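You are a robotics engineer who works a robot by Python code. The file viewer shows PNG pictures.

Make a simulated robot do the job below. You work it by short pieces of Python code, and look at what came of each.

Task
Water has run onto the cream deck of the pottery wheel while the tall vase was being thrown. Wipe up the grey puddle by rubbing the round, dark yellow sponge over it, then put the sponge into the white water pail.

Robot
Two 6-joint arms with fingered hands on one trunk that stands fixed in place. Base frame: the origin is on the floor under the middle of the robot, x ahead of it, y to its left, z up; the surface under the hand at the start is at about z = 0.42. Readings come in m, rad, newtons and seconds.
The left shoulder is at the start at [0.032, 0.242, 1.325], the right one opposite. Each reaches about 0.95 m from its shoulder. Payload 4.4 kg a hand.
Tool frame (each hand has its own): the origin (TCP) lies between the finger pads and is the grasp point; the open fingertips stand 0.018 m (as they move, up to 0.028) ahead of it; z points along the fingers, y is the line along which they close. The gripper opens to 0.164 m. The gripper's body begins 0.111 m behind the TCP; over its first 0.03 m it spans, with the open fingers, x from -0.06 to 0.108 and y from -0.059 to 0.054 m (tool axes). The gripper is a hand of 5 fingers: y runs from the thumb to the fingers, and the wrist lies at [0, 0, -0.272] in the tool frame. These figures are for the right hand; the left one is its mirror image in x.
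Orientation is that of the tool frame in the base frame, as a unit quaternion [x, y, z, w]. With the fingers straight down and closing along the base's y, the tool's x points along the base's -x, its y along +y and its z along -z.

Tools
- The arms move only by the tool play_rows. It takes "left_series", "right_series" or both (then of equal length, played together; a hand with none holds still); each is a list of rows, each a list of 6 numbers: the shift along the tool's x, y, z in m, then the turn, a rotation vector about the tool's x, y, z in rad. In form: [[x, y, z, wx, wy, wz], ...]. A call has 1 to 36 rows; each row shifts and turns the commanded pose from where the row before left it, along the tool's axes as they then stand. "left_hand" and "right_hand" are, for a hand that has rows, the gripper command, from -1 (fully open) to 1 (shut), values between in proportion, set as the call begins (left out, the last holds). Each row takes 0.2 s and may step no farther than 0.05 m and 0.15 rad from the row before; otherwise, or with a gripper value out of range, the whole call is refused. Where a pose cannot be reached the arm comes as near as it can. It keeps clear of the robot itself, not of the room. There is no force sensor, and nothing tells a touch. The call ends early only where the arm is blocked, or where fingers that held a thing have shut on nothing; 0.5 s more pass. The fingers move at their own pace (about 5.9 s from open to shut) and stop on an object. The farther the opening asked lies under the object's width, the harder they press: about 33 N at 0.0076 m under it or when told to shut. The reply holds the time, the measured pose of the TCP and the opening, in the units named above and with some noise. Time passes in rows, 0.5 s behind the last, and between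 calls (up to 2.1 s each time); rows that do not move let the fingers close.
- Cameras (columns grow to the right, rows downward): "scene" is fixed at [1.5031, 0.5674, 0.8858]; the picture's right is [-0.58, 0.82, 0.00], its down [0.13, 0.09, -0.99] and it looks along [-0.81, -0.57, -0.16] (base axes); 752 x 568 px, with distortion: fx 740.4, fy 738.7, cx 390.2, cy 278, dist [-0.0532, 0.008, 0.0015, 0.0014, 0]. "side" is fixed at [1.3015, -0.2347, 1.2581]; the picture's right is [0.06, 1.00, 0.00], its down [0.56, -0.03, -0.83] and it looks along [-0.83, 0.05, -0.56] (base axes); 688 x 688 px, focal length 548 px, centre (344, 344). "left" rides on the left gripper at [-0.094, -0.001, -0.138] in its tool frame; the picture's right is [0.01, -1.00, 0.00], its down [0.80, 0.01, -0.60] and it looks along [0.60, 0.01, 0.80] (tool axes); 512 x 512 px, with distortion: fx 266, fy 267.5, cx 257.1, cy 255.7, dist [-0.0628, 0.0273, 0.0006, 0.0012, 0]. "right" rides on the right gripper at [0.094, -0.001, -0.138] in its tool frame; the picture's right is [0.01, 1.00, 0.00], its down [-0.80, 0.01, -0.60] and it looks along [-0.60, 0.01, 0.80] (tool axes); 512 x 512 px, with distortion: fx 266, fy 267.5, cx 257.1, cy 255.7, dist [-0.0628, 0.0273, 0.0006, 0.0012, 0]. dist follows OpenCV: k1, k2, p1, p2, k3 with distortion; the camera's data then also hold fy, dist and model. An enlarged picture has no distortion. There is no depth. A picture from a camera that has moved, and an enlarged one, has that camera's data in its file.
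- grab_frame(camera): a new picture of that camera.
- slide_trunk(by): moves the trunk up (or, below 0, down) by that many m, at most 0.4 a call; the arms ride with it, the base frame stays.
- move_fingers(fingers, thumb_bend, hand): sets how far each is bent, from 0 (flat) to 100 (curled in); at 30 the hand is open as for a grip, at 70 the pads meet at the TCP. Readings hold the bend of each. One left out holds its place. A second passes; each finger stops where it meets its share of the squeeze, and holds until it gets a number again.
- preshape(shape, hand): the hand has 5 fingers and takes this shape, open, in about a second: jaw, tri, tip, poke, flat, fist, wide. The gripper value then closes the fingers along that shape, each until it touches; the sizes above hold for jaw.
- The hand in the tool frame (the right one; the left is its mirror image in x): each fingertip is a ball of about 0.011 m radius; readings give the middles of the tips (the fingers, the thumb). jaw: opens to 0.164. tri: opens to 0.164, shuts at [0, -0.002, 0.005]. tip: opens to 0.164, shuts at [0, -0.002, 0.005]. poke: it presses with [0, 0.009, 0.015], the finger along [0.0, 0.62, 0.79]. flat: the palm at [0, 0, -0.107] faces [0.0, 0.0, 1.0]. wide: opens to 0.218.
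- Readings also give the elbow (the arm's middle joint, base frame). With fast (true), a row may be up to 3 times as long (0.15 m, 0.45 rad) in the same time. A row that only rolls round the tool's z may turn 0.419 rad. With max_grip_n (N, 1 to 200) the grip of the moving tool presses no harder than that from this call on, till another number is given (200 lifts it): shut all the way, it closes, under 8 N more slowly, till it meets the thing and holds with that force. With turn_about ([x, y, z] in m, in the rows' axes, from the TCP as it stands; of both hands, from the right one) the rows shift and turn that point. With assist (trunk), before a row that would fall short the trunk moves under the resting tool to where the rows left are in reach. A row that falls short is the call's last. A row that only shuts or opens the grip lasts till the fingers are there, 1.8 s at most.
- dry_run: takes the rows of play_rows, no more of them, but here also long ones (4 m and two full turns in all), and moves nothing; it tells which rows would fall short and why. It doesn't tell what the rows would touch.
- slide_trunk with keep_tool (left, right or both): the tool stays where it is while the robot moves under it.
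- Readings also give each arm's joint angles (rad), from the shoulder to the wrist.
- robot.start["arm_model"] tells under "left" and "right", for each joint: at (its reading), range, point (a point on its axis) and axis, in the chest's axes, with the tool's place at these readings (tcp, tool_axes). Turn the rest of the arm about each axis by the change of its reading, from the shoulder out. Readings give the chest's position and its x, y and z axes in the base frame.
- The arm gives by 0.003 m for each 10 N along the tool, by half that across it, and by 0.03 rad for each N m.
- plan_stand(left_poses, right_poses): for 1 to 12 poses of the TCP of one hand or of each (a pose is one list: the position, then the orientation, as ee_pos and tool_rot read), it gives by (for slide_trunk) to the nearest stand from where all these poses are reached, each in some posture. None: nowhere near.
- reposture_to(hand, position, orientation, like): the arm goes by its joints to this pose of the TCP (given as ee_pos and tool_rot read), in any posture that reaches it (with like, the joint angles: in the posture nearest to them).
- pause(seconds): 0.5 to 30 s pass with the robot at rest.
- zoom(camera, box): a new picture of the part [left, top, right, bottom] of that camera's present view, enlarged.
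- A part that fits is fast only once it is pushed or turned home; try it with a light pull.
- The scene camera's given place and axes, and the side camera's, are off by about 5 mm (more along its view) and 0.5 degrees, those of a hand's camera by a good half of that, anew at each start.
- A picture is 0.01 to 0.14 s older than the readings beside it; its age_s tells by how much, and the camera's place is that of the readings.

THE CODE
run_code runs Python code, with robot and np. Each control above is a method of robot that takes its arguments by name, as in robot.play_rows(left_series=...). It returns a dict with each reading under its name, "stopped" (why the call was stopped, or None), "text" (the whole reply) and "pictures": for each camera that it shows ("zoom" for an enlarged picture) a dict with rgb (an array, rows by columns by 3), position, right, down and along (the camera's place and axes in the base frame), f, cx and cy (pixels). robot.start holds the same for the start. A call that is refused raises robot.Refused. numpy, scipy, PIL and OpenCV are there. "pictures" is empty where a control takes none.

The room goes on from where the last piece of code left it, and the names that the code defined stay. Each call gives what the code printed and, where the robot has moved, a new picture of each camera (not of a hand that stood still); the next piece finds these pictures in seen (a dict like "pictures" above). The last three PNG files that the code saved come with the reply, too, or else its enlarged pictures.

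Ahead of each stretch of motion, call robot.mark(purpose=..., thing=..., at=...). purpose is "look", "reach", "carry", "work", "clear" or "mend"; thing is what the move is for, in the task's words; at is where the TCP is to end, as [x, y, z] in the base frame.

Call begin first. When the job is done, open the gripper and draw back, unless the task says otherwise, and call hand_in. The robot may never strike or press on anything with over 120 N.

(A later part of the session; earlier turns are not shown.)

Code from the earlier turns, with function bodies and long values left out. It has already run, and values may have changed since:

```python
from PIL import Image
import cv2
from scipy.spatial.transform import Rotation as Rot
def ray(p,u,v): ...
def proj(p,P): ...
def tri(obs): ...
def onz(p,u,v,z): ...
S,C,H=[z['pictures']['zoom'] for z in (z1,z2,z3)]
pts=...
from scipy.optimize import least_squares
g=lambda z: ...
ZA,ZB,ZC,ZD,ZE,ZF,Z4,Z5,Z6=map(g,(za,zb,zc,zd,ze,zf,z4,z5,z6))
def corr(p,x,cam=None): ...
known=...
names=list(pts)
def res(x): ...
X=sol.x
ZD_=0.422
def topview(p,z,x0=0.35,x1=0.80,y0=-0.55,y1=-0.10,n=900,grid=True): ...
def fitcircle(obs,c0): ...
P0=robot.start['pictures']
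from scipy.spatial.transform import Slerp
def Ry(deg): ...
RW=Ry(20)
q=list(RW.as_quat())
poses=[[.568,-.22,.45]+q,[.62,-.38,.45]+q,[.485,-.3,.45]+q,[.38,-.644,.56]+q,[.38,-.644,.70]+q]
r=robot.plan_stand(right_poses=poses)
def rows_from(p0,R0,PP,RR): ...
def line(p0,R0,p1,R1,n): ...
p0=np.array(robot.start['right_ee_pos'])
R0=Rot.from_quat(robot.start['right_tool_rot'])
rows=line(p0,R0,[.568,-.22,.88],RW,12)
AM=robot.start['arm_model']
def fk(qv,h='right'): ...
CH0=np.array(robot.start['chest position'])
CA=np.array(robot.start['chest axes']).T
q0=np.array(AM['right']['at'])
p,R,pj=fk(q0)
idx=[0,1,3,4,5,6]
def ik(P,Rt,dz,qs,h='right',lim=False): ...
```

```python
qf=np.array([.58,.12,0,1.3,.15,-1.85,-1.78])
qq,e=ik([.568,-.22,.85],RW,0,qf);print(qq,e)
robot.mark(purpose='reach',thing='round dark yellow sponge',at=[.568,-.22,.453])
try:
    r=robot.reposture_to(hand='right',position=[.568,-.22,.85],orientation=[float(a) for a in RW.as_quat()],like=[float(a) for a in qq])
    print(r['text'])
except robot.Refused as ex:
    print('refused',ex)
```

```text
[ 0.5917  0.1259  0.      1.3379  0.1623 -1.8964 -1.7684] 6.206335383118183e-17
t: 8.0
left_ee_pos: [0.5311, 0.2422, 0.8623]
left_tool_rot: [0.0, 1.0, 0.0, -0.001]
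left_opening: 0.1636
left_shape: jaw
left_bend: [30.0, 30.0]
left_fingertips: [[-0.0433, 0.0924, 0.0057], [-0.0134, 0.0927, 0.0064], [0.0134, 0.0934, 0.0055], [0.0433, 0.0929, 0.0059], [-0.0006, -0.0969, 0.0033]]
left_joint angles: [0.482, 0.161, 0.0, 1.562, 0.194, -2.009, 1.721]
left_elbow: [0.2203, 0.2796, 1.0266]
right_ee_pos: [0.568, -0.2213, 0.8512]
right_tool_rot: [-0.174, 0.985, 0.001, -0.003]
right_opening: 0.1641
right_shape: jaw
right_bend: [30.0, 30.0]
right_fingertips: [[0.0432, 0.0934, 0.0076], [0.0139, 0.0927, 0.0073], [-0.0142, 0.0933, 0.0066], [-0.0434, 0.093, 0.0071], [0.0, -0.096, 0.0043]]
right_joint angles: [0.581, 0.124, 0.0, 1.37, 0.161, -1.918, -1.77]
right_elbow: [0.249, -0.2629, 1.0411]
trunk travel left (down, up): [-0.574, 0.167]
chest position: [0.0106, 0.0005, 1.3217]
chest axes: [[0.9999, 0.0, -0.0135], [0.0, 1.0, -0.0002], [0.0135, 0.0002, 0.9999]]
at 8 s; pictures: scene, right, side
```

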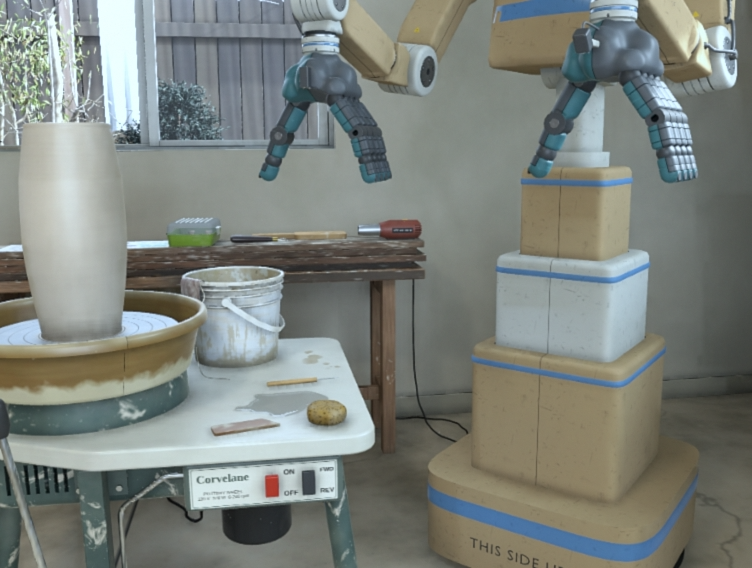

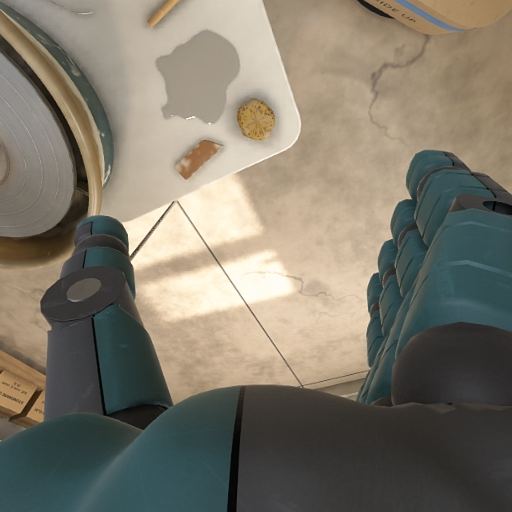

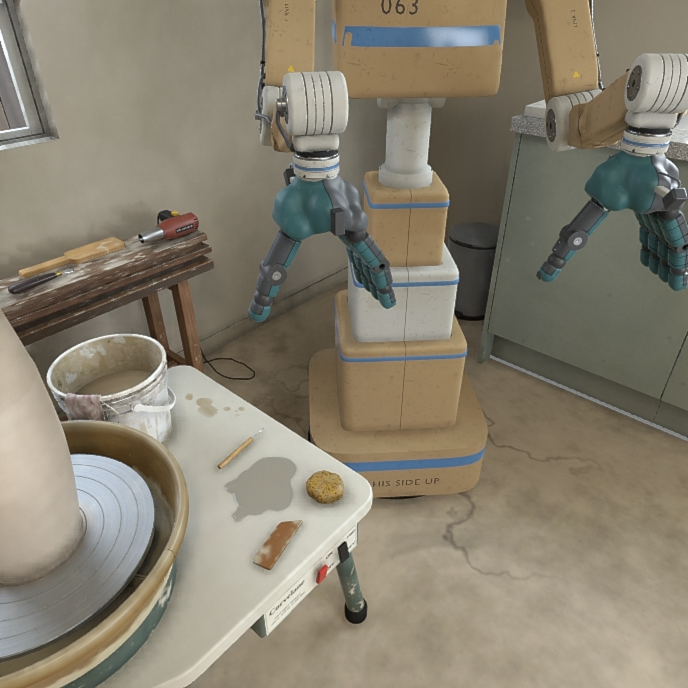

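```python
H1=g(robot.zoom(camera='right',box=[125,10,305,190]));H1['cam']='right'
r=robot.slide_trunk(by=-0.33);print(r['text'])
H2=g(robot.zoom(camera='right',box=[60,60,330,330]));H2['cam']='right'
C2=g(robot.zoom(camera='scene',box=[220,300,410,444]));C2['cam']='scene'
def overlay(p,r):
    im=p['rgb'].copy();pc=corr(p,X)
    R=Rot.from_quat(r['right_tool_rot']);T=np.array(r['right_ee_pos'])
    tips=R.apply(r['right_fingertips'])+T
    for P,uv in zip(tips,proj(pc,tips)):
        rr=0.011*p['f']/((P-p['position'])@p['along'])
        cv2.circle(im,tuple(int(round(a)) for a in uv),int(rr),(255,0,0),1)
    return im
Image.fromarray(H1['rgb']).save('z0.png');Image.fromarray(H2['rgb']).save('z1.png');Image.fromarray(overlay(C2,r)).save('z2.png')
```

```text
t: 12.6
left_ee_pos: [0.5022, 0.2423, 0.4708]
left_tool_rot: [0.0, 0.998, -0.002, -0.064]
left_opening: 0.1636
left_shape: jaw
left_bend: [30.0, 30.0]
left_fingertips: [[-0.0433, 0.0924, 0.0057], [-0.0134, 0.0927, 0.0064], [0.0134, 0.0934, 0.0055], [0.0433, 0.0929, 0.0059], [-0.0006, -0.0969, 0.0033]]
left_joint angles: [0.494, 0.175, 0.0, 1.597, 0.211, -2.019, 1.733]
left_elbow: [0.2152, 0.2862, 0.667]
right_ee_pos: [0.5678, -0.2206, 0.5211]
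right_tool_rot: [-0.174, 0.985, 0.001, -0.003]
right_opening: 0.1641
right_shape: jaw
right_bend: [30.0, 30.0]
right_fingertips: [[0.0432, 0.0934, 0.0076], [0.0139, 0.0927, 0.0073], [-0.0142, 0.0933, 0.0066], [-0.0434, 0.093, 0.0071], [0.0, -0.096, 0.0043]]
right_joint angles: [0.627, 0.162, 0.0, 1.569, 0.188, -1.998, -1.731]
right_elbow: [0.2603, -0.2756, 0.6887]
trunk travel left (down, up): [-0.244, 0.497]
chest position: [0.0491, 0.0001, 0.9921]
chest axes: [[0.985, 0.0, -0.1725], [0.0, 1.0, -0.0002], [0.1725, 0.0002, 0.985]]
the left hand was carried 0.029 m aside
at 13 s; pictures: scene, right, left, side, z0.png, z1.png, z2.png
```

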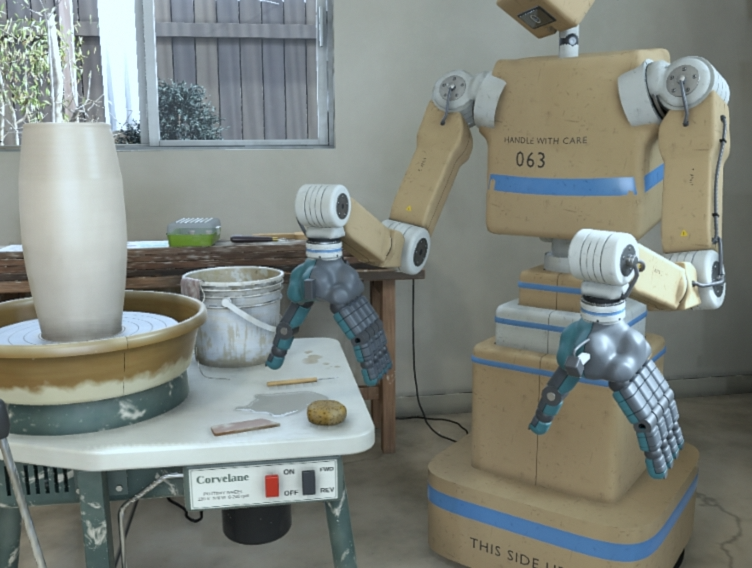

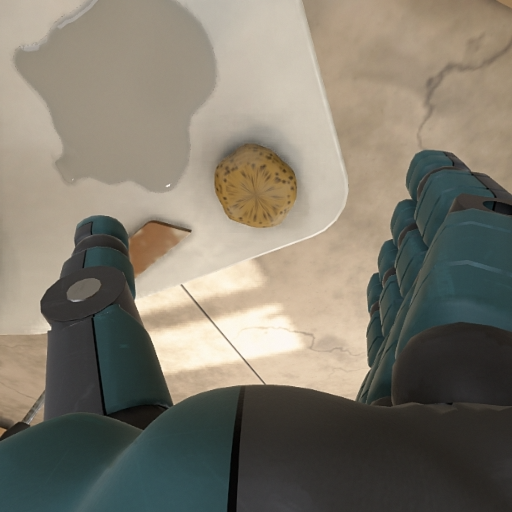

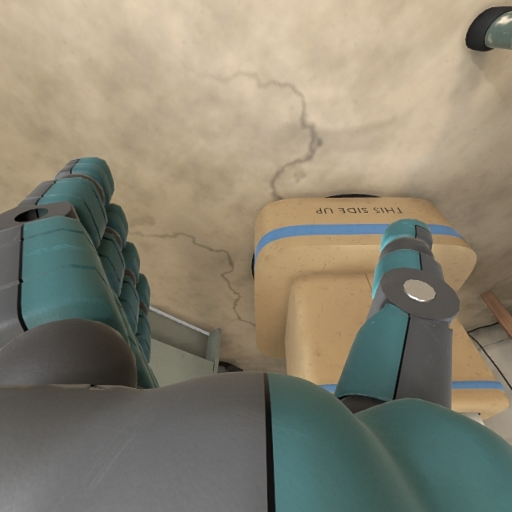

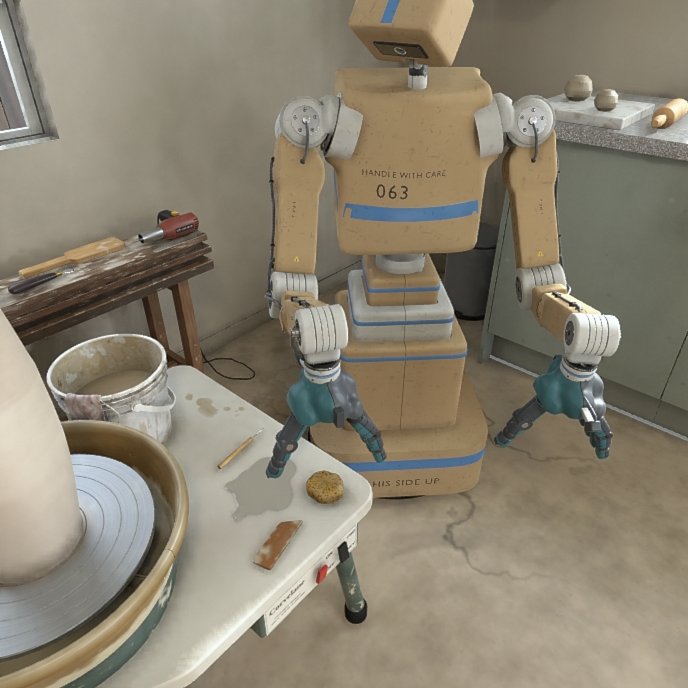

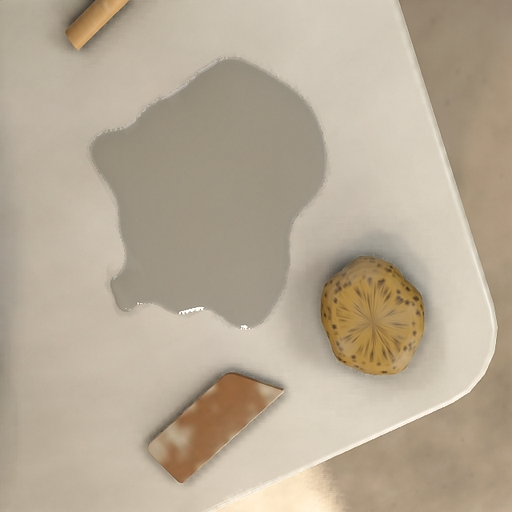

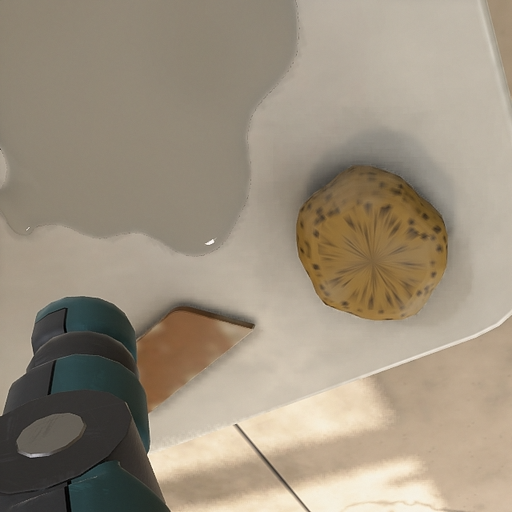

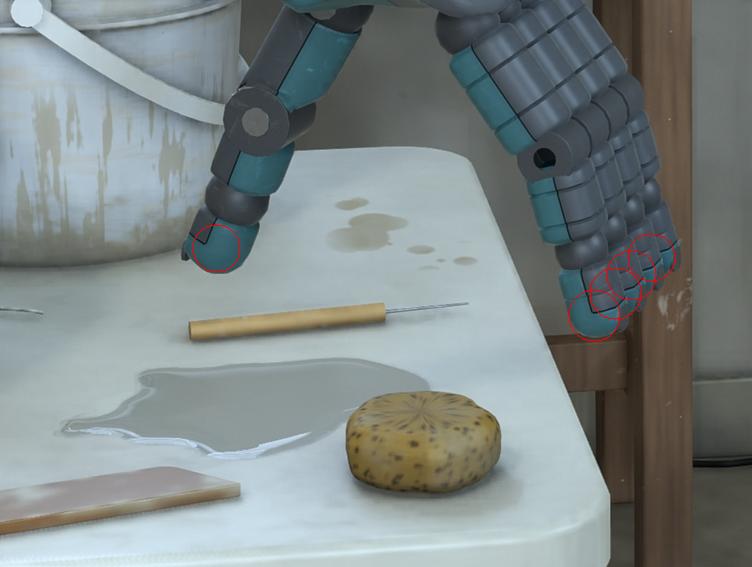

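```python
rlast=r
CH0=np.array(r['chest position']);CA=np.array(r['chest axes']).T
qc=np.array(r['right_joint angles'])
print(CA@fk(qc)[0]+CH0)
for P in ([.568,-.22,.521],[.568,-.22,.453],[.485,-.30,.452],[.485,-.345,.452],[.615,-.38,.452],[.5,-.4,.56],[.48,-.42,.62],[.45,-.46,.68],[.42,-.55,.69],[.38,-.644,.68],[.38,-.644,.56]):
    qq,e=ik(P,RW,0,qc);print(P,qq.round(2),round(e,4),(CA@fk(qq)[2][3]+CH0).round(2))
pts['sponge top']+=[(H1,373,322),(H2,373,264)]
pts['rib point']+=[(H1,285,391),(H2,256,326)]
pts['rib c1']+=[(H1,181,484)];pts['rib c2']+=[(H1,147,448)]
pts['needle butt']+=[(H1,72,42)]
R=Rot.from_quat(r['right_tool_rot']);tips=R.apply(r['right_fingertips'])+r['right_ee_pos']
known+=[(tips[4],[(C2,216,247)]),(tips[3],[(C2,594,312)])]
sol=least_squares(res,X);X=sol.x
sd=np.sqrt(np.diag(np.linalg.inv(sol.jac.T@sol.jac)))
print(sol.cost);print(X[:24].reshape(4,6))
for j,n in enumerate(names):print(n,X[24+3*j:27+3*j],sd[24+3*j:27+3*j])
Image.fromarray(topview(corr(H2,X),.437,.50,.64,-.29,-.15,700)).save('z0.png')
im=Z6['rgb'].copy()
for z,rad in ((.422,.027),(.437,.036),(.451,.027)):
    a=np.linspace(0,6.283,80);uv=proj(corr(Z6,X),np.stack([.568+rad*np.cos(a),-.22+rad*np.sin(a),a*0+z],1))
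    cv2.polylines(im,[uv.round().astype(np.int32)],True,(255,0,0))
Image.fromarray(im).save('z1.png')
Image.fromarray(topview(corr(H1,X),.437,.50,.64,-.29,-.15,700)).save('z2.png')
```

```text
[ 0.5629 -0.218   0.5262]
[0.568, -0.22, 0.521] [ 0.64  0.17  0.    1.54  0.2  -1.98 -1.73] 0.0 [ 0.26 -0.27  0.69]
[0.568, -0.22, 0.453] [ 0.59  0.14  0.    1.39  0.15 -1.79 -1.77] 0.0 [ 0.25 -0.26  0.68]
[0.485, -0.3, 0.452] [ 0.35  0.3   0.    1.69  0.31 -1.85 -1.78] 0.0 [ 0.16 -0.34  0.66]
[0.485, -0.345, 0.452] [ 0.33  0.42  0.    1.66  0.43 -1.8  -1.78] 0.0 [ 0.16 -0.38  0.68]
[0.615, -0.38, 0.452] [ 0.71  0.45  0.    1.06  0.43 -1.62 -1.93] 0.0 [ 0.29 -0.36  0.74]
[0.5, -0.4, 0.56] [ 0.42  0.7   0.    1.74  0.74 -1.93 -1.67] 0.0 [ 0.19 -0.46  0.74]
[0.48, -0.42, 0.62] [ 0.41  0.9   0.    1.85  0.97 -1.96 -1.56] 0.0 [ 0.18 -0.5   0.78]
[0.45, -0.46, 0.68] [ 0.33  1.23  0.    1.92  1.3  -1.82 -1.49] 0.0 [ 0.15 -0.57  0.88]
[0.42, -0.55, 0.69] [ 0.01  1.65  0.    1.79  1.62 -1.4  -1.69] 0.0 [ 0.1  -0.59  1.02]
[0.38, -0.644, 0.68] [-0.38  1.93  0.    1.54  2.   -1.07 -2.08] 0.0095 [ 0.11 -0.57  1.1 ]
[0.38, -0.644, 0.56] [-0.06  1.36  0.    1.5   1.39 -1.33 -2.01] 0.0 [ 0.07 -0.59  0.92]
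15.935585789335518
[[ 0.0014  0.0012  0.0073  0.0003  0.0061  0.0054]
 [ 0.0026  0.0023 -0.0067 -0.0113  0.0043  0.0033]
 [ 0.0009  0.0017  0.0023  0.0033 -0.0014  0.0007]
 [-0.0006  0.0011 -0.0002 -0.0015 -0.0015 -0.0001]]
needle tip [ 0.3805 -0.3462  0.4269] [0.0016 0.0013 0.0015]
needle neck [ 0.416  -0.3719  0.4274] [0.0016 0.0013 0.0015]
needle butt [ 0.4959 -0.4333  0.4264] [0.0016 0.0014 0.0015]
rib point [ 0.6375 -0.265   0.4265] [0.0015 0.0013 0.0014]
rib c1 [ 0.7346 -0.3212  0.4267] [0.0016 0.0015 0.0015]
rib c2 [ 0.7155 -0.3508  0.4268] [0.0016 0.0015 0.0015]
sponge top [ 0.5688 -0.2207  0.4491] [0.0014 0.0012 0.0013]
puddle tail [ 0.6271 -0.3864  0.4226] [0.0017 0.0015 0.0014]
puddle bump [ 0.5449 -0.4179  0.4224] [0.0017 0.0015 0.0014]
label corner [ 0.6144 -0.1643  0.3115] [0.0018 0.0015 0.002 ]
at 13 s; pictures: z0.png, z1.png, z2.png
```

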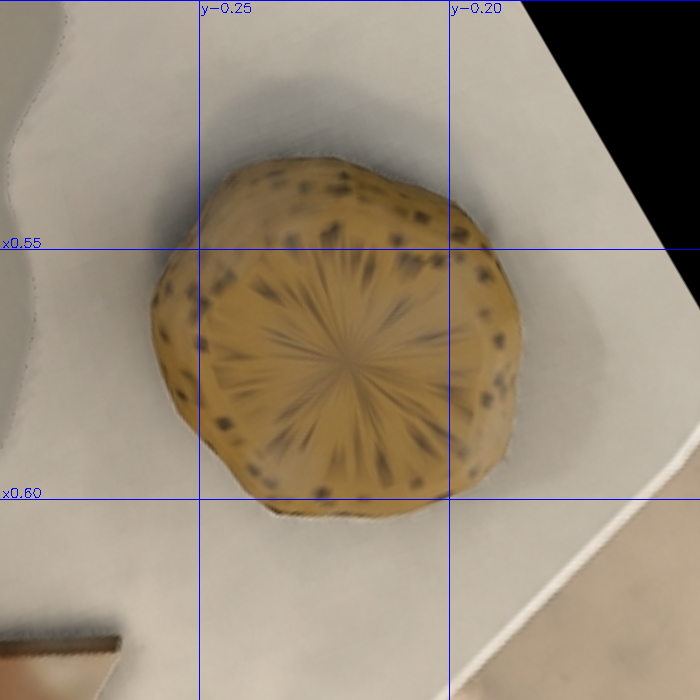

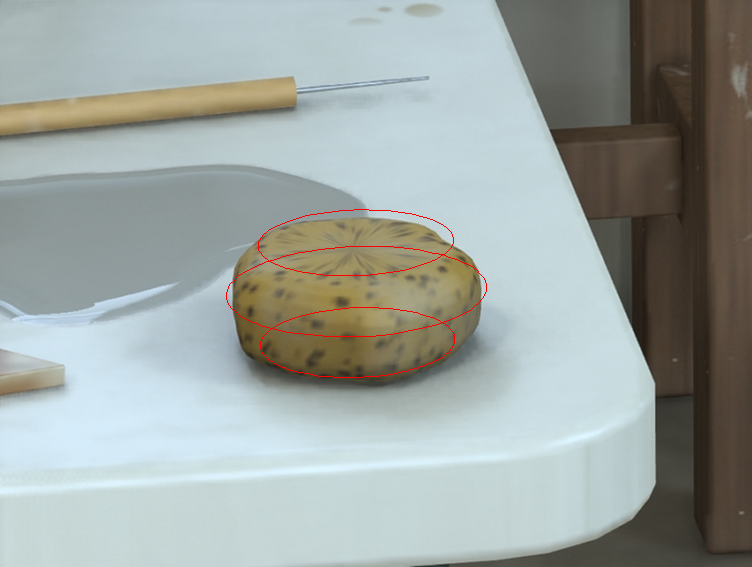

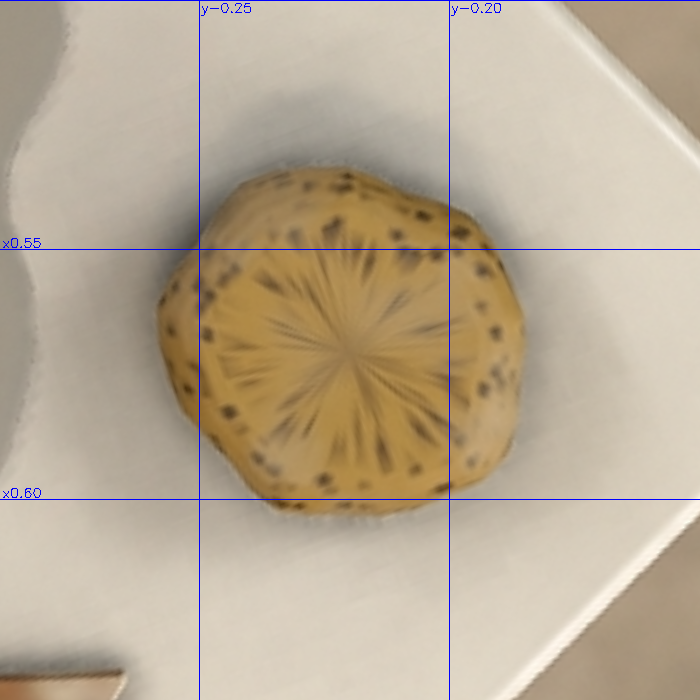

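```python
cp=np.array(rlast['right_ee_pos']);cR=Rot.from_quat(rlast['right_tool_rot'])
def show(r):
    print('stopped',r['stopped'])
    for k in ('t','right_ee_pos','right_tool_rot','right_opening','right_bend','right_fingertips','right_joint angles','chest position'):print(k,r[k])
    print('tips',Rot.from_quat(r['right_tool_rot']).apply(r['right_fingertips'])+r['right_ee_pos'])
    print([l for l in r['text'].split('\n') if not l.startswith(('left_','right_','chest','t:','trunk'))])
def go(p1,R1,n,**kw):
    global cp,cR,rlast
    rows=line(cp,cR,np.array(p1),R1,n)
    rlast=robot.play_rows(right_series=rows,**kw);cp=np.array(p1);cR=R1;show(rlast);return rlast
r=go([.568,-.2212,.459],RW,12,right_hand=1-2*.088/.164,max_grip_n=18)
C3=g(robot.zoom(camera='scene',box=[265,350,390,444]));C3['cam']='scene'
S3=g(robot.zoom(camera='side',box=[265,420,385,540]));S3['cam']='side'
Image.fromarray(overlay(C3,r)).save('z0.png');Image.fromarray(overlay(S3,r)).save('z1.png')
```

```text
stopped None
t 15.3
right_ee_pos [0.5676, -0.2195, 0.4569]
right_tool_rot [-0.175, 0.985, -0.001, 0.001]
right_opening 0.0875
right_bend [49.0, 49.0]
right_fingertips [[0.0429, 0.0554, 0.0072], [0.0143, 0.0546, 0.0071], [-0.0144, 0.0554, 0.0079], [-0.043, 0.055, 0.0066], [-0.0001, -0.0577, 0.004]]
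right_joint angles [0.578, 0.131, 0.0, 1.449, 0.14, -1.826, -1.768]
chest position [0.0491, 0.0001, 0.992]
tips [[ 0.5083 -0.1823  0.4495]
 [ 0.5354 -0.1732  0.4497]
 [ 0.5621 -0.1625  0.4489]
 [ 0.589  -0.1531  0.4502]
 [ 0.5876 -0.2736  0.453 ]]
["right joints allow a turn about the tool's z of: [4.712, -1.222]"]
at 15 s; pictures: scene, right, side, z0.png, z1.png
```

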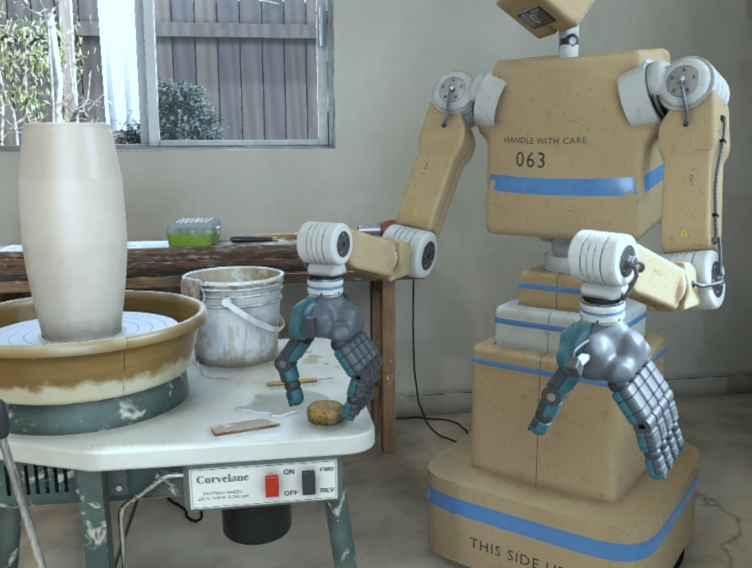

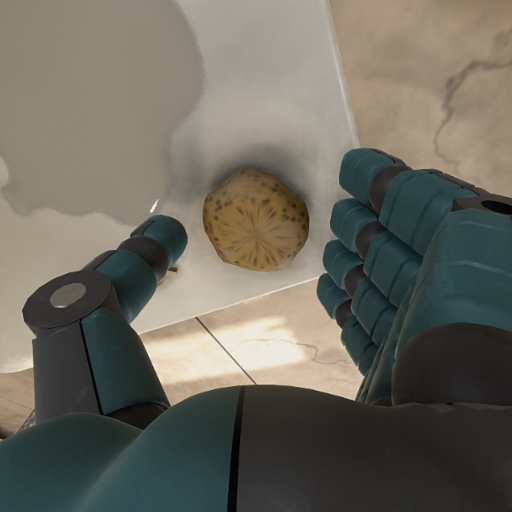

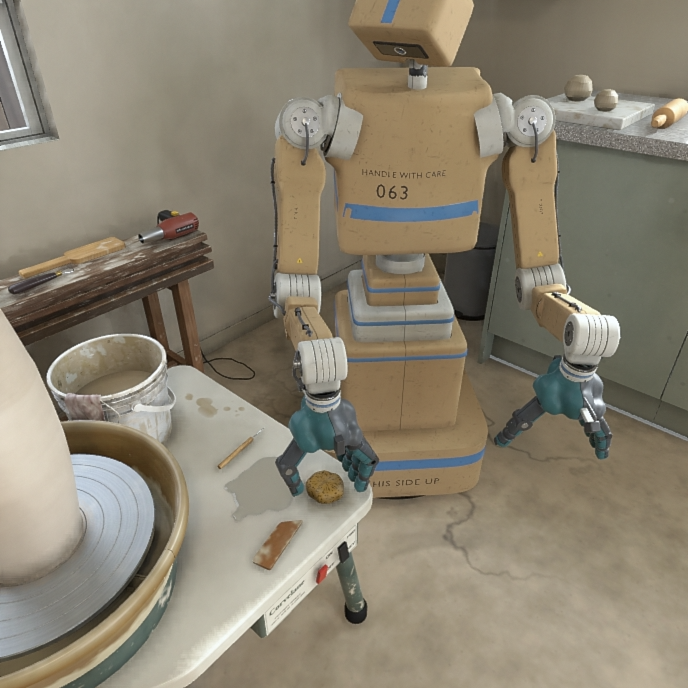

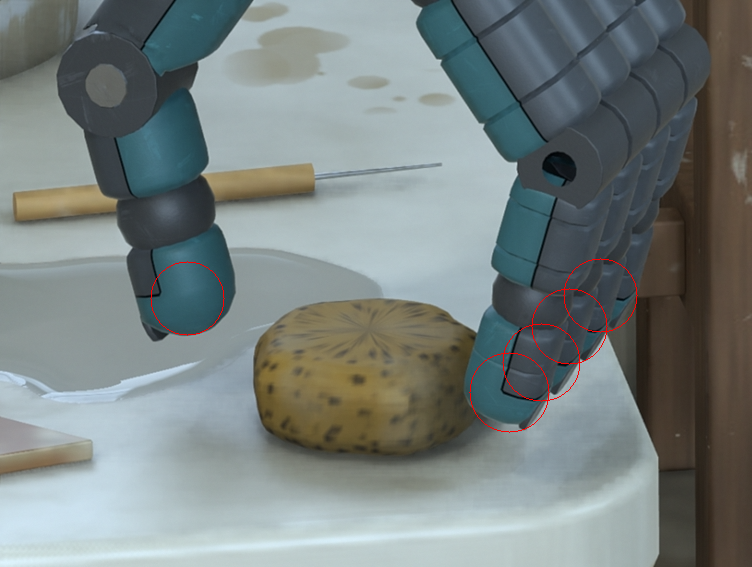

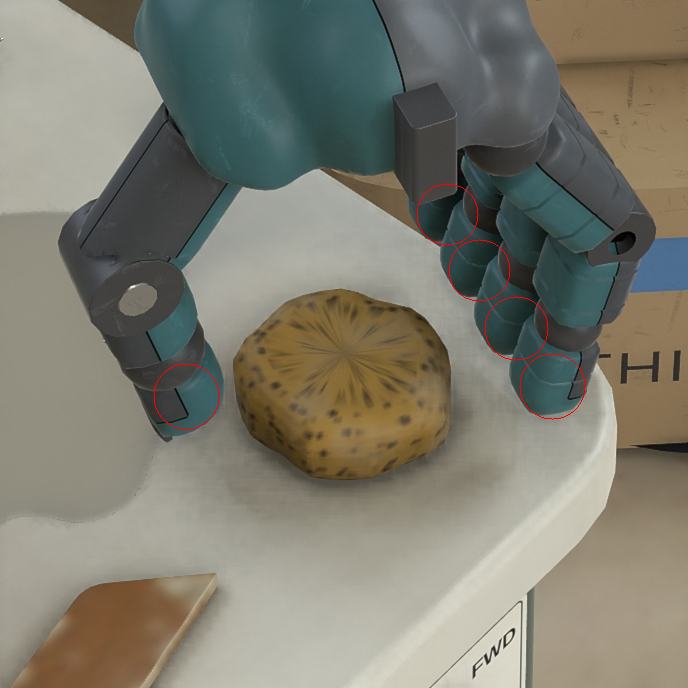

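```python
cp=np.array([.5678,-.2200,.4573])
robot.mark(purpose='reach',thing='round dark yellow sponge',at=[.568,-.2215,.4445])
r=go([.568,-.2215,.4445],RW,3,right_hand=1-2*.08/.164)
r=rlast=robot.play_rows(right_series=[[0]*6],right_hand=1,max_grip_n=18);show(r)
C3=g(robot.zoom(camera='scene',box=[265,350,390,444]));C3['cam']='scene'
S3=g(robot.zoom(camera='side',box=[265,420,385,540]));S3['cam']='side'
Image.fromarray(overlay(C3,r)).save('z0.png');Image.fromarray(overlay(S3,r)).save('z1.png')
```

```text
stopped None
t 16.4
right_ee_pos [0.5689, -0.2229, 0.4452]
right_tool_rot [-0.175, 0.985, -0.001, 0.002]
right_opening 0.076
right_bend [51.0, 52.0]
right_fingertips [[0.043, 0.0511, 0.006], [0.014, 0.051, 0.0062], [-0.0147, 0.0508, 0.0054], [-0.0431, 0.0515, 0.0058], [0.0001, -0.0505, 0.0034]]
right_joint angles [0.574, 0.131, 0.0, 1.415, 0.14, -1.789, -1.773]
chest position [0.0491, 0.0001, 0.992]
tips [[ 0.511  -0.1897  0.4389]
 [ 0.5382 -0.1799  0.4388]
 [ 0.5652 -0.1702  0.4397]
 [ 0.5916 -0.1597  0.4394]
 [ 0.5862 -0.2703  0.4419]]
["right joints allow a turn about the tool's z of: [4.712, -1.222]"]
stopped None
t 21.1
right_ee_pos [0.5696, -0.222, 0.446]
right_tool_rot [-0.175, 0.985, -0.002, 0.002]
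right_opening 0.0285
right_bend [72.0, 55.0]
right_fingertips [[0.0429, 0.0069, 0.0054], [0.0138, 0.007, 0.0046], [-0.013, 0.0065, 0.0054], [-0.0429, 0.0072, 0.005], [0.0005, -0.0417, 0.0021]]
right_joint angles [0.574, 0.131, 0.0, 1.417, 0.138, -1.791, -1.773]
chest position [0.0489, 0.0001, 0.9921]
tips [[ 0.527  -0.2303  0.4404]
 [ 0.5543 -0.2202  0.4413]
 [ 0.5796 -0.2114  0.4406]
 [ 0.6074 -0.2005  0.4411]
 [ 0.5835 -0.2613  0.4441]]
["right joints allow a turn about the tool's z of: [4.712, -1.222]"]
at 21 s; pictures: scene, right, side, z0.png, z1.png
```

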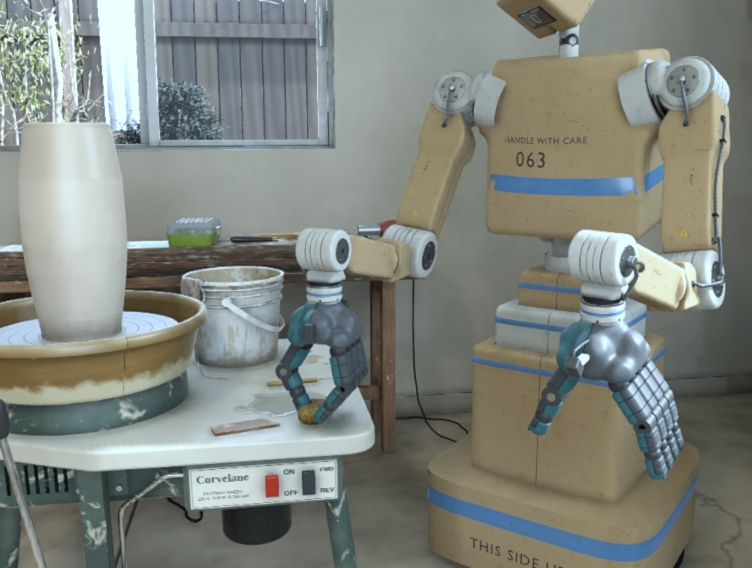

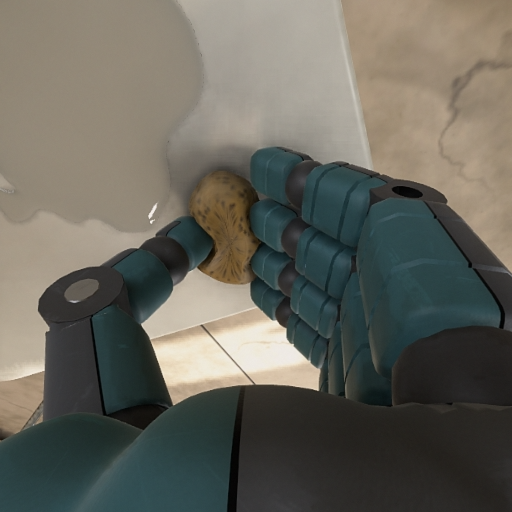

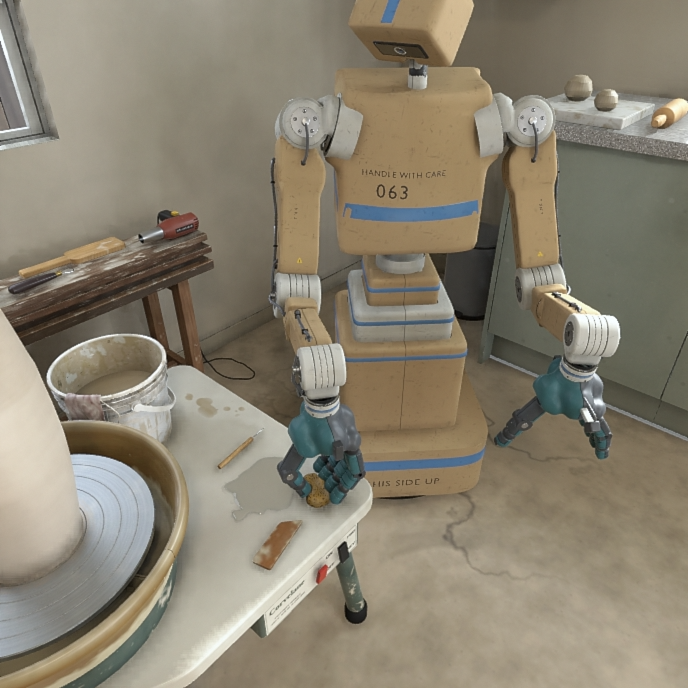

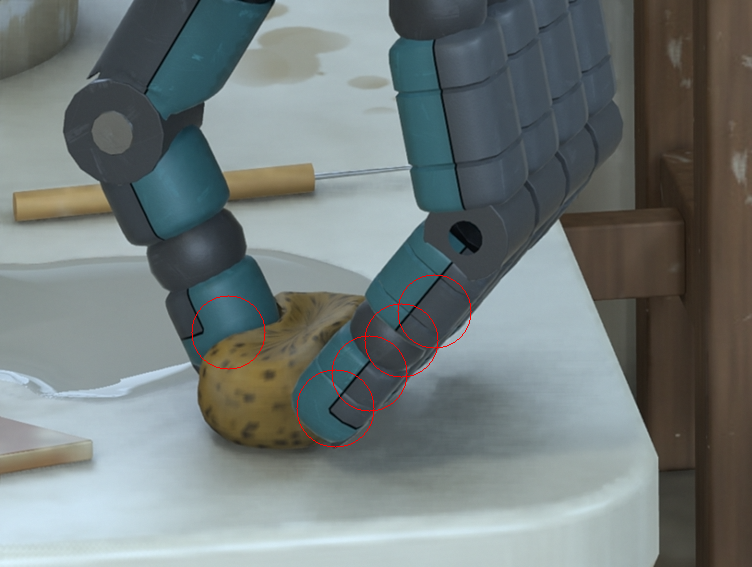

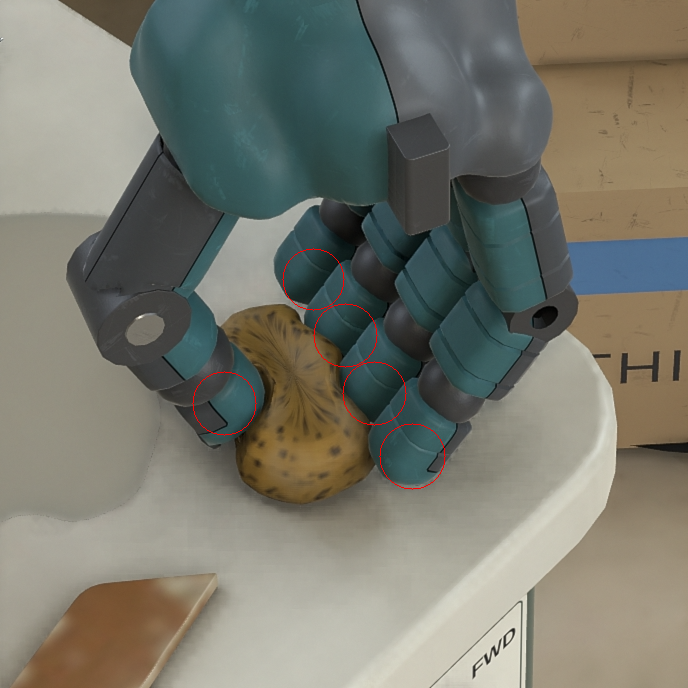

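```python
robot.mark(purpose='work',thing='wipe the grey puddle with the sponge',at=[.568,-.25,.4435])
r=go([.568,-.25,.4435],RW,6,right_hand=1-2*.046/.164)
def look(r,cb=[215,345,365,458],sb=[205,420,345,560]):
    global C3,S3
    C3=g(robot.zoom(camera='scene',box=cb));C3['cam']='scene'
    S3=g(robot.zoom(camera='side',box=sb));S3['cam']='side'
    Image.fromarray(C3['rgb']).save('z0.png');Image.fromarray(S3['rgb']).save('z1.png')
look(r)
```

```text
stopped None
t 22.9
right_ee_pos [0.5695, -0.2505, 0.4431]
right_tool_rot [-0.175, 0.985, -0.001, 0.002]
right_opening 0.0406
right_bend [61.0, 60.0]
right_fingertips [[0.0432, 0.0316, 0.0064], [0.0146, 0.0311, 0.0065], [-0.014, 0.031, 0.0051], [-0.0432, 0.0308, 0.0062], [-0.0002, -0.0309, 0.0021]]
right_joint angles [0.565, 0.194, 0.0, 1.41, 0.199, -1.777, -1.787]
chest position [0.049, 0.0, 0.992]
tips [[ 0.5181 -0.2357  0.4365]
 [ 0.5451 -0.2263  0.4365]
 [ 0.572  -0.2166  0.438 ]
 [ 0.5995 -0.2067  0.437 ]
 [ 0.5803 -0.2794  0.4411]]
["right joints allow a turn about the tool's z of: [4.712, -1.222]"]
at 23 s; pictures: scene, right, side, z0.png, z1.png
```

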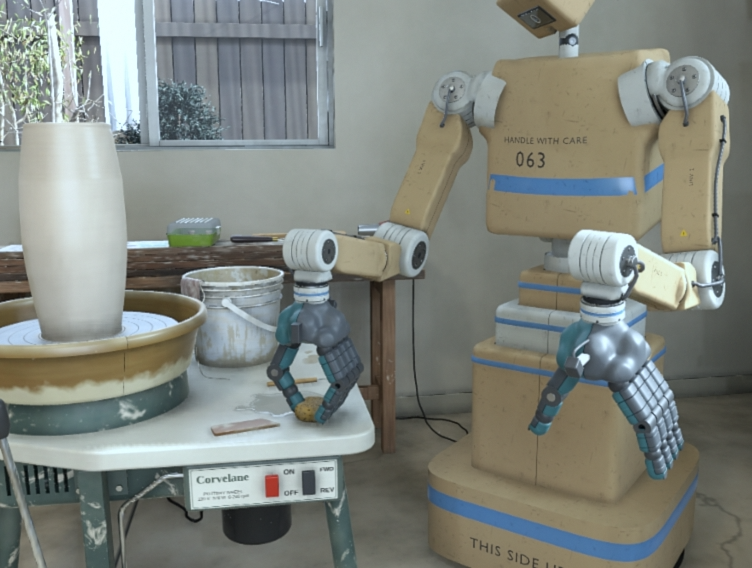

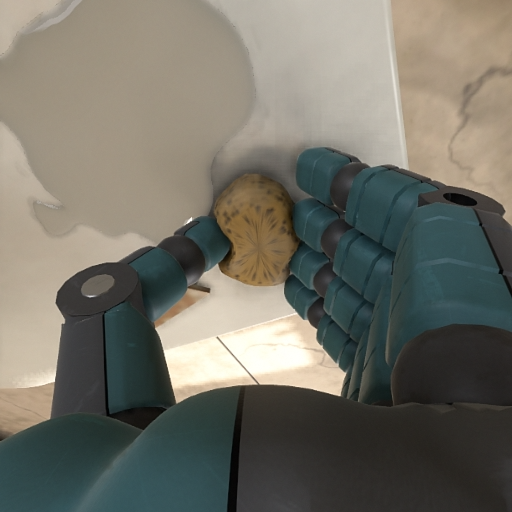

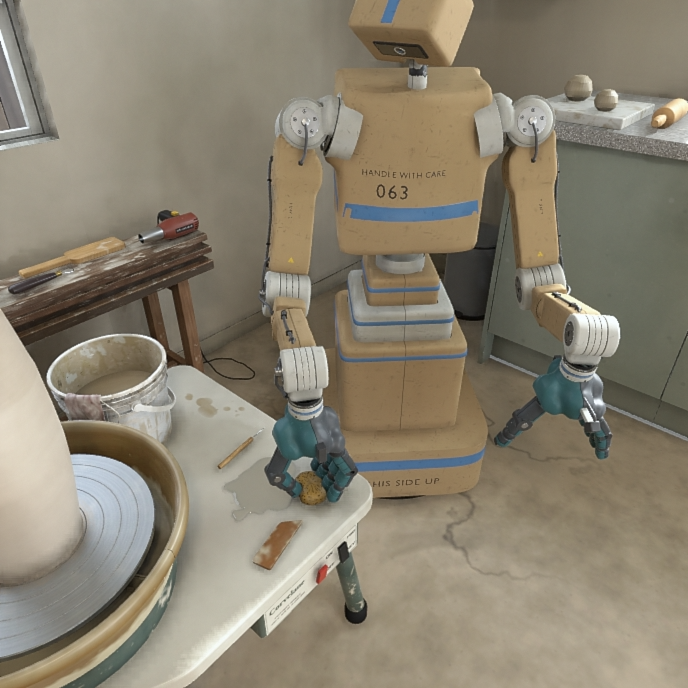

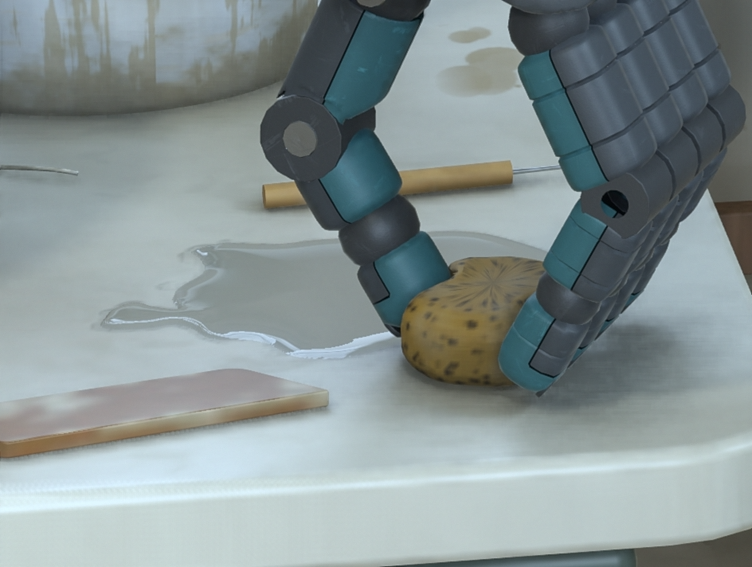

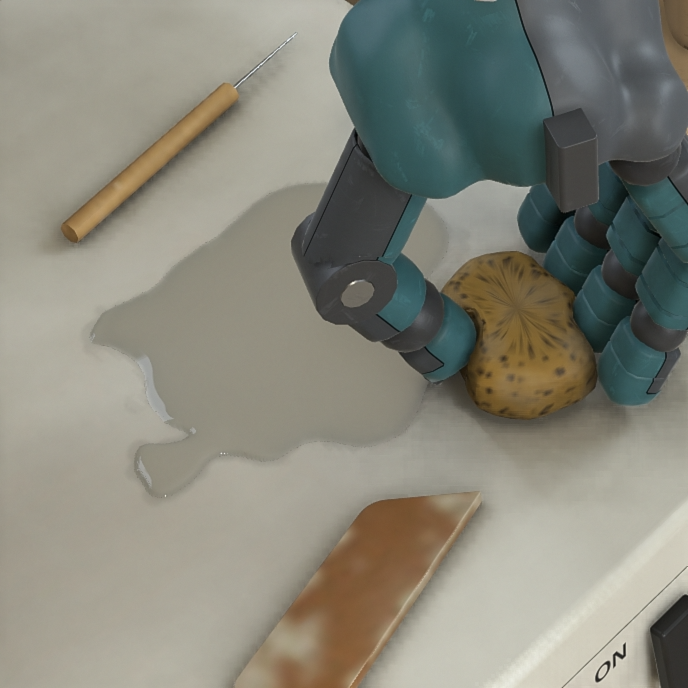

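```python
from scipy.interpolate import CubicSpline,PchipInterpolator
def spline_pts(W,n):
    W=np.array(W,float);d=np.r_[0,np.cumsum(np.linalg.norm(np.diff(W,axis=0),axis=1))]
    sp=PchipInterpolator(d,W)
    w=np.minimum(1,np.minimum(np.arange(1,n+1),np.arange(n,0,-1))/3.);s=np.cumsum(w)/w.sum()*d[-1]
    return sp(s),d[-1]
def path(W,n,**kw):
    global cp,rlast
    PP,L=spline_pts([cp]+list(W),n);print('length',L)
    rlast=robot.play_rows(right_series=rows_from(cp,cR,PP,[cR]*n),**kw);cp=PP[-1];show(rlast);return rlast
zw=.4428
W=[(.582,-.295),(.585,-.35),(.604,-.379),(.575,-.385),(.545,-.399),(.52,-.37),(.493,-.342),(.493,-.31),(.508,-.292),(.54,-.295)]
robot.mark(purpose='work',thing='wipe the grey puddle with the sponge',at=[.54,-.295,zw])
r=path([(*w,zw) for w in W],36)
look(r)
```

```text
length 0.36436113711998097
stopped None
t 30.5
right_ee_pos [0.5406, -0.2955, 0.4439]
right_tool_rot [-0.175, 0.985, -0.001, 0.001]
right_opening 0.042
right_bend [60.0, 59.0]
right_fingertips [[0.0422, 0.0309, 0.0074], [0.014, 0.0313, 0.0076], [-0.0141, 0.0311, 0.0069], [-0.0431, 0.0307, 0.0072], [-0.0002, -0.0376, 0.0044]]
right_joint angles [0.476, 0.286, 0.0, 1.508, 0.288, -1.792, -1.799]
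chest position [0.0488, -0.0004, 0.992]
tips [[ 0.4904 -0.281   0.4364]
 [ 0.5167 -0.271   0.4362]
 [ 0.5431 -0.2615  0.437 ]
 [ 0.5705 -0.2518  0.4367]
 [ 0.5537 -0.3307  0.4396]]
["right joints allow a turn about the tool's z of: [4.712, -1.222]"]
at 30 s; pictures: scene, right, side, z0.png, z1.png
```

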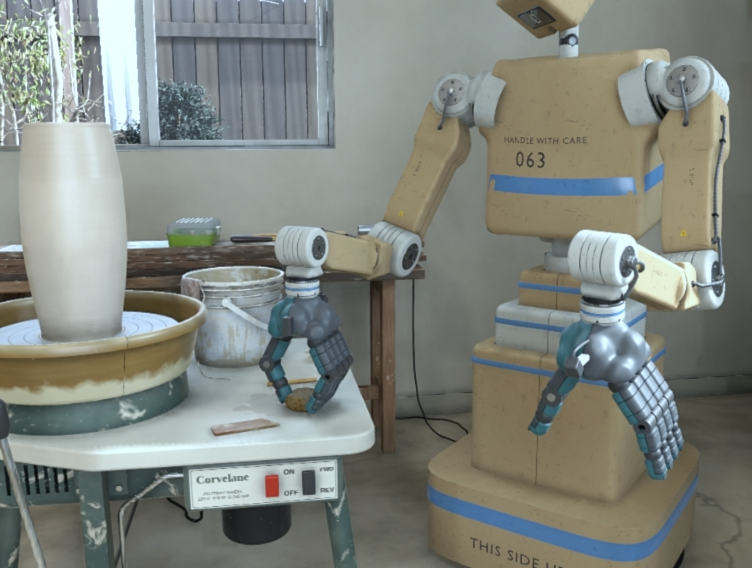

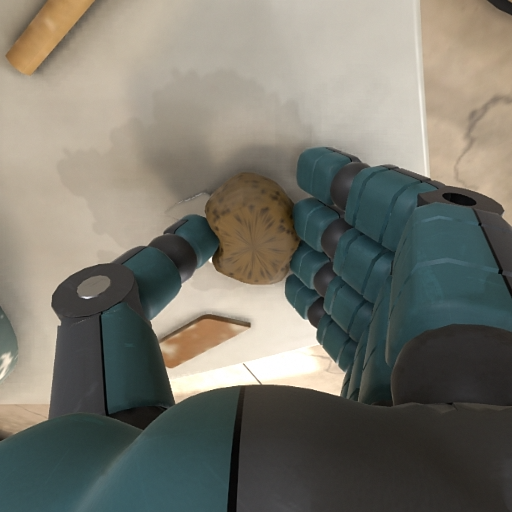

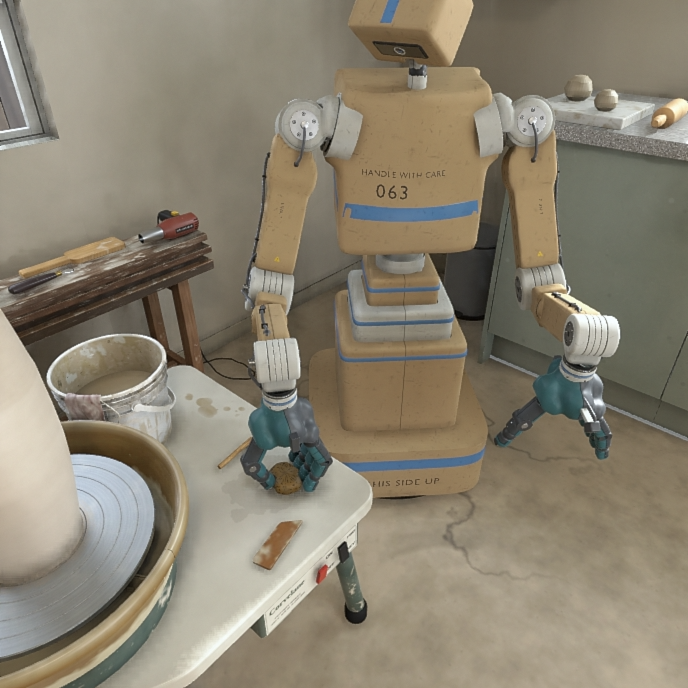

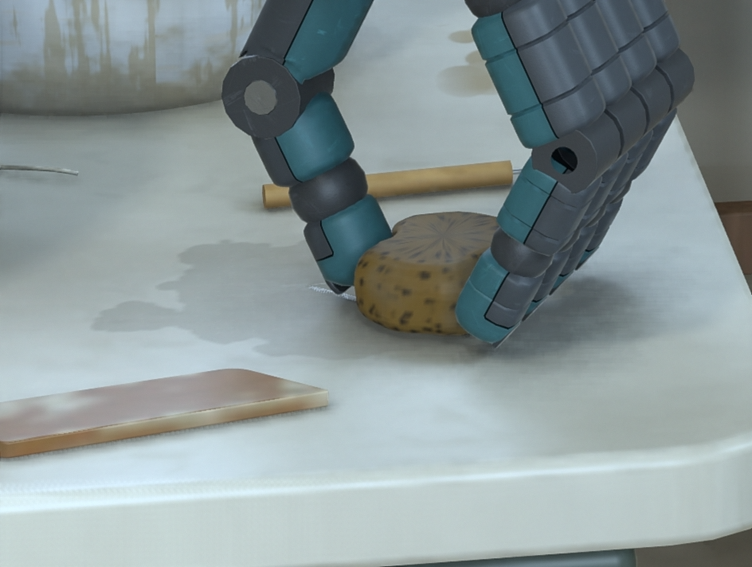

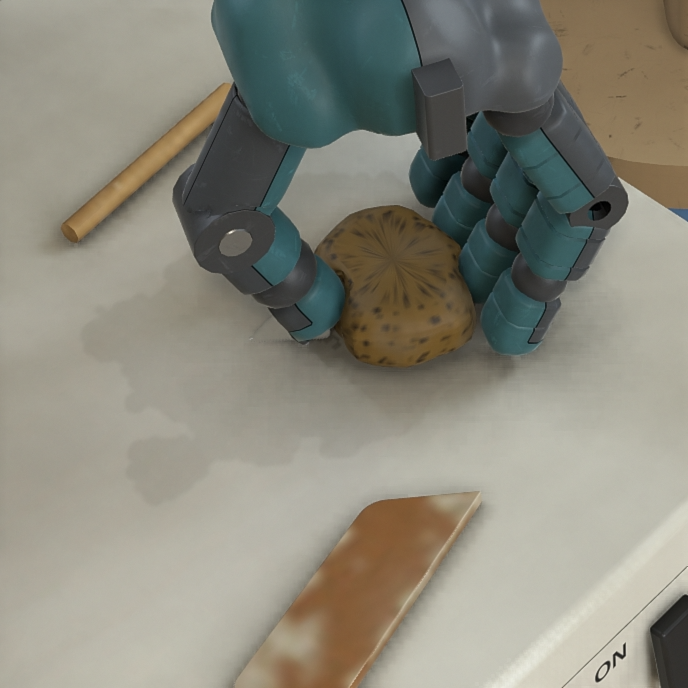

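```python
robot.mark(purpose='work',thing='wipe the grey puddle with the sponge',at=[.545,-.398,zw])
r=path([(.545,-.325,zw),(.543,-.36,zw),(.545,-.398,zw)],14)
look(r)
H3=g(robot.zoom(camera='right',box=[150,50,512,412]));Image.fromarray(H3['rgb']).save('z2.png')
```

```text
length 0.10352350411828824
stopped None
t 33.7
right_ee_pos [0.5446, -0.4004, 0.4435]
right_tool_rot [-0.175, 0.985, 0.0, 0.002]
right_opening 0.042
right_bend [60.0, 59.0]
right_fingertips [[0.0422, 0.0309, 0.0074], [0.014, 0.0313, 0.0076], [-0.0141, 0.0311, 0.0069], [-0.0431, 0.0307, 0.0072], [-0.0002, -0.0376, 0.0044]]
right_joint angles [0.473, 0.515, 0.0, 1.393, 0.501, -1.689, -1.873]
chest position [0.0507, -0.0012, 0.9917]
tips [[ 0.4944 -0.3859  0.4359]
 [ 0.5207 -0.3758  0.4358]
 [ 0.5472 -0.3663  0.4366]
 [ 0.5745 -0.3567  0.4364]
 [ 0.5578 -0.4356  0.4391]]
["right joints allow a turn about the tool's z of: [4.887, -1.047]"]
at 34 s; pictures: scene, right, side, z0.png, z1.png, z2.png
```

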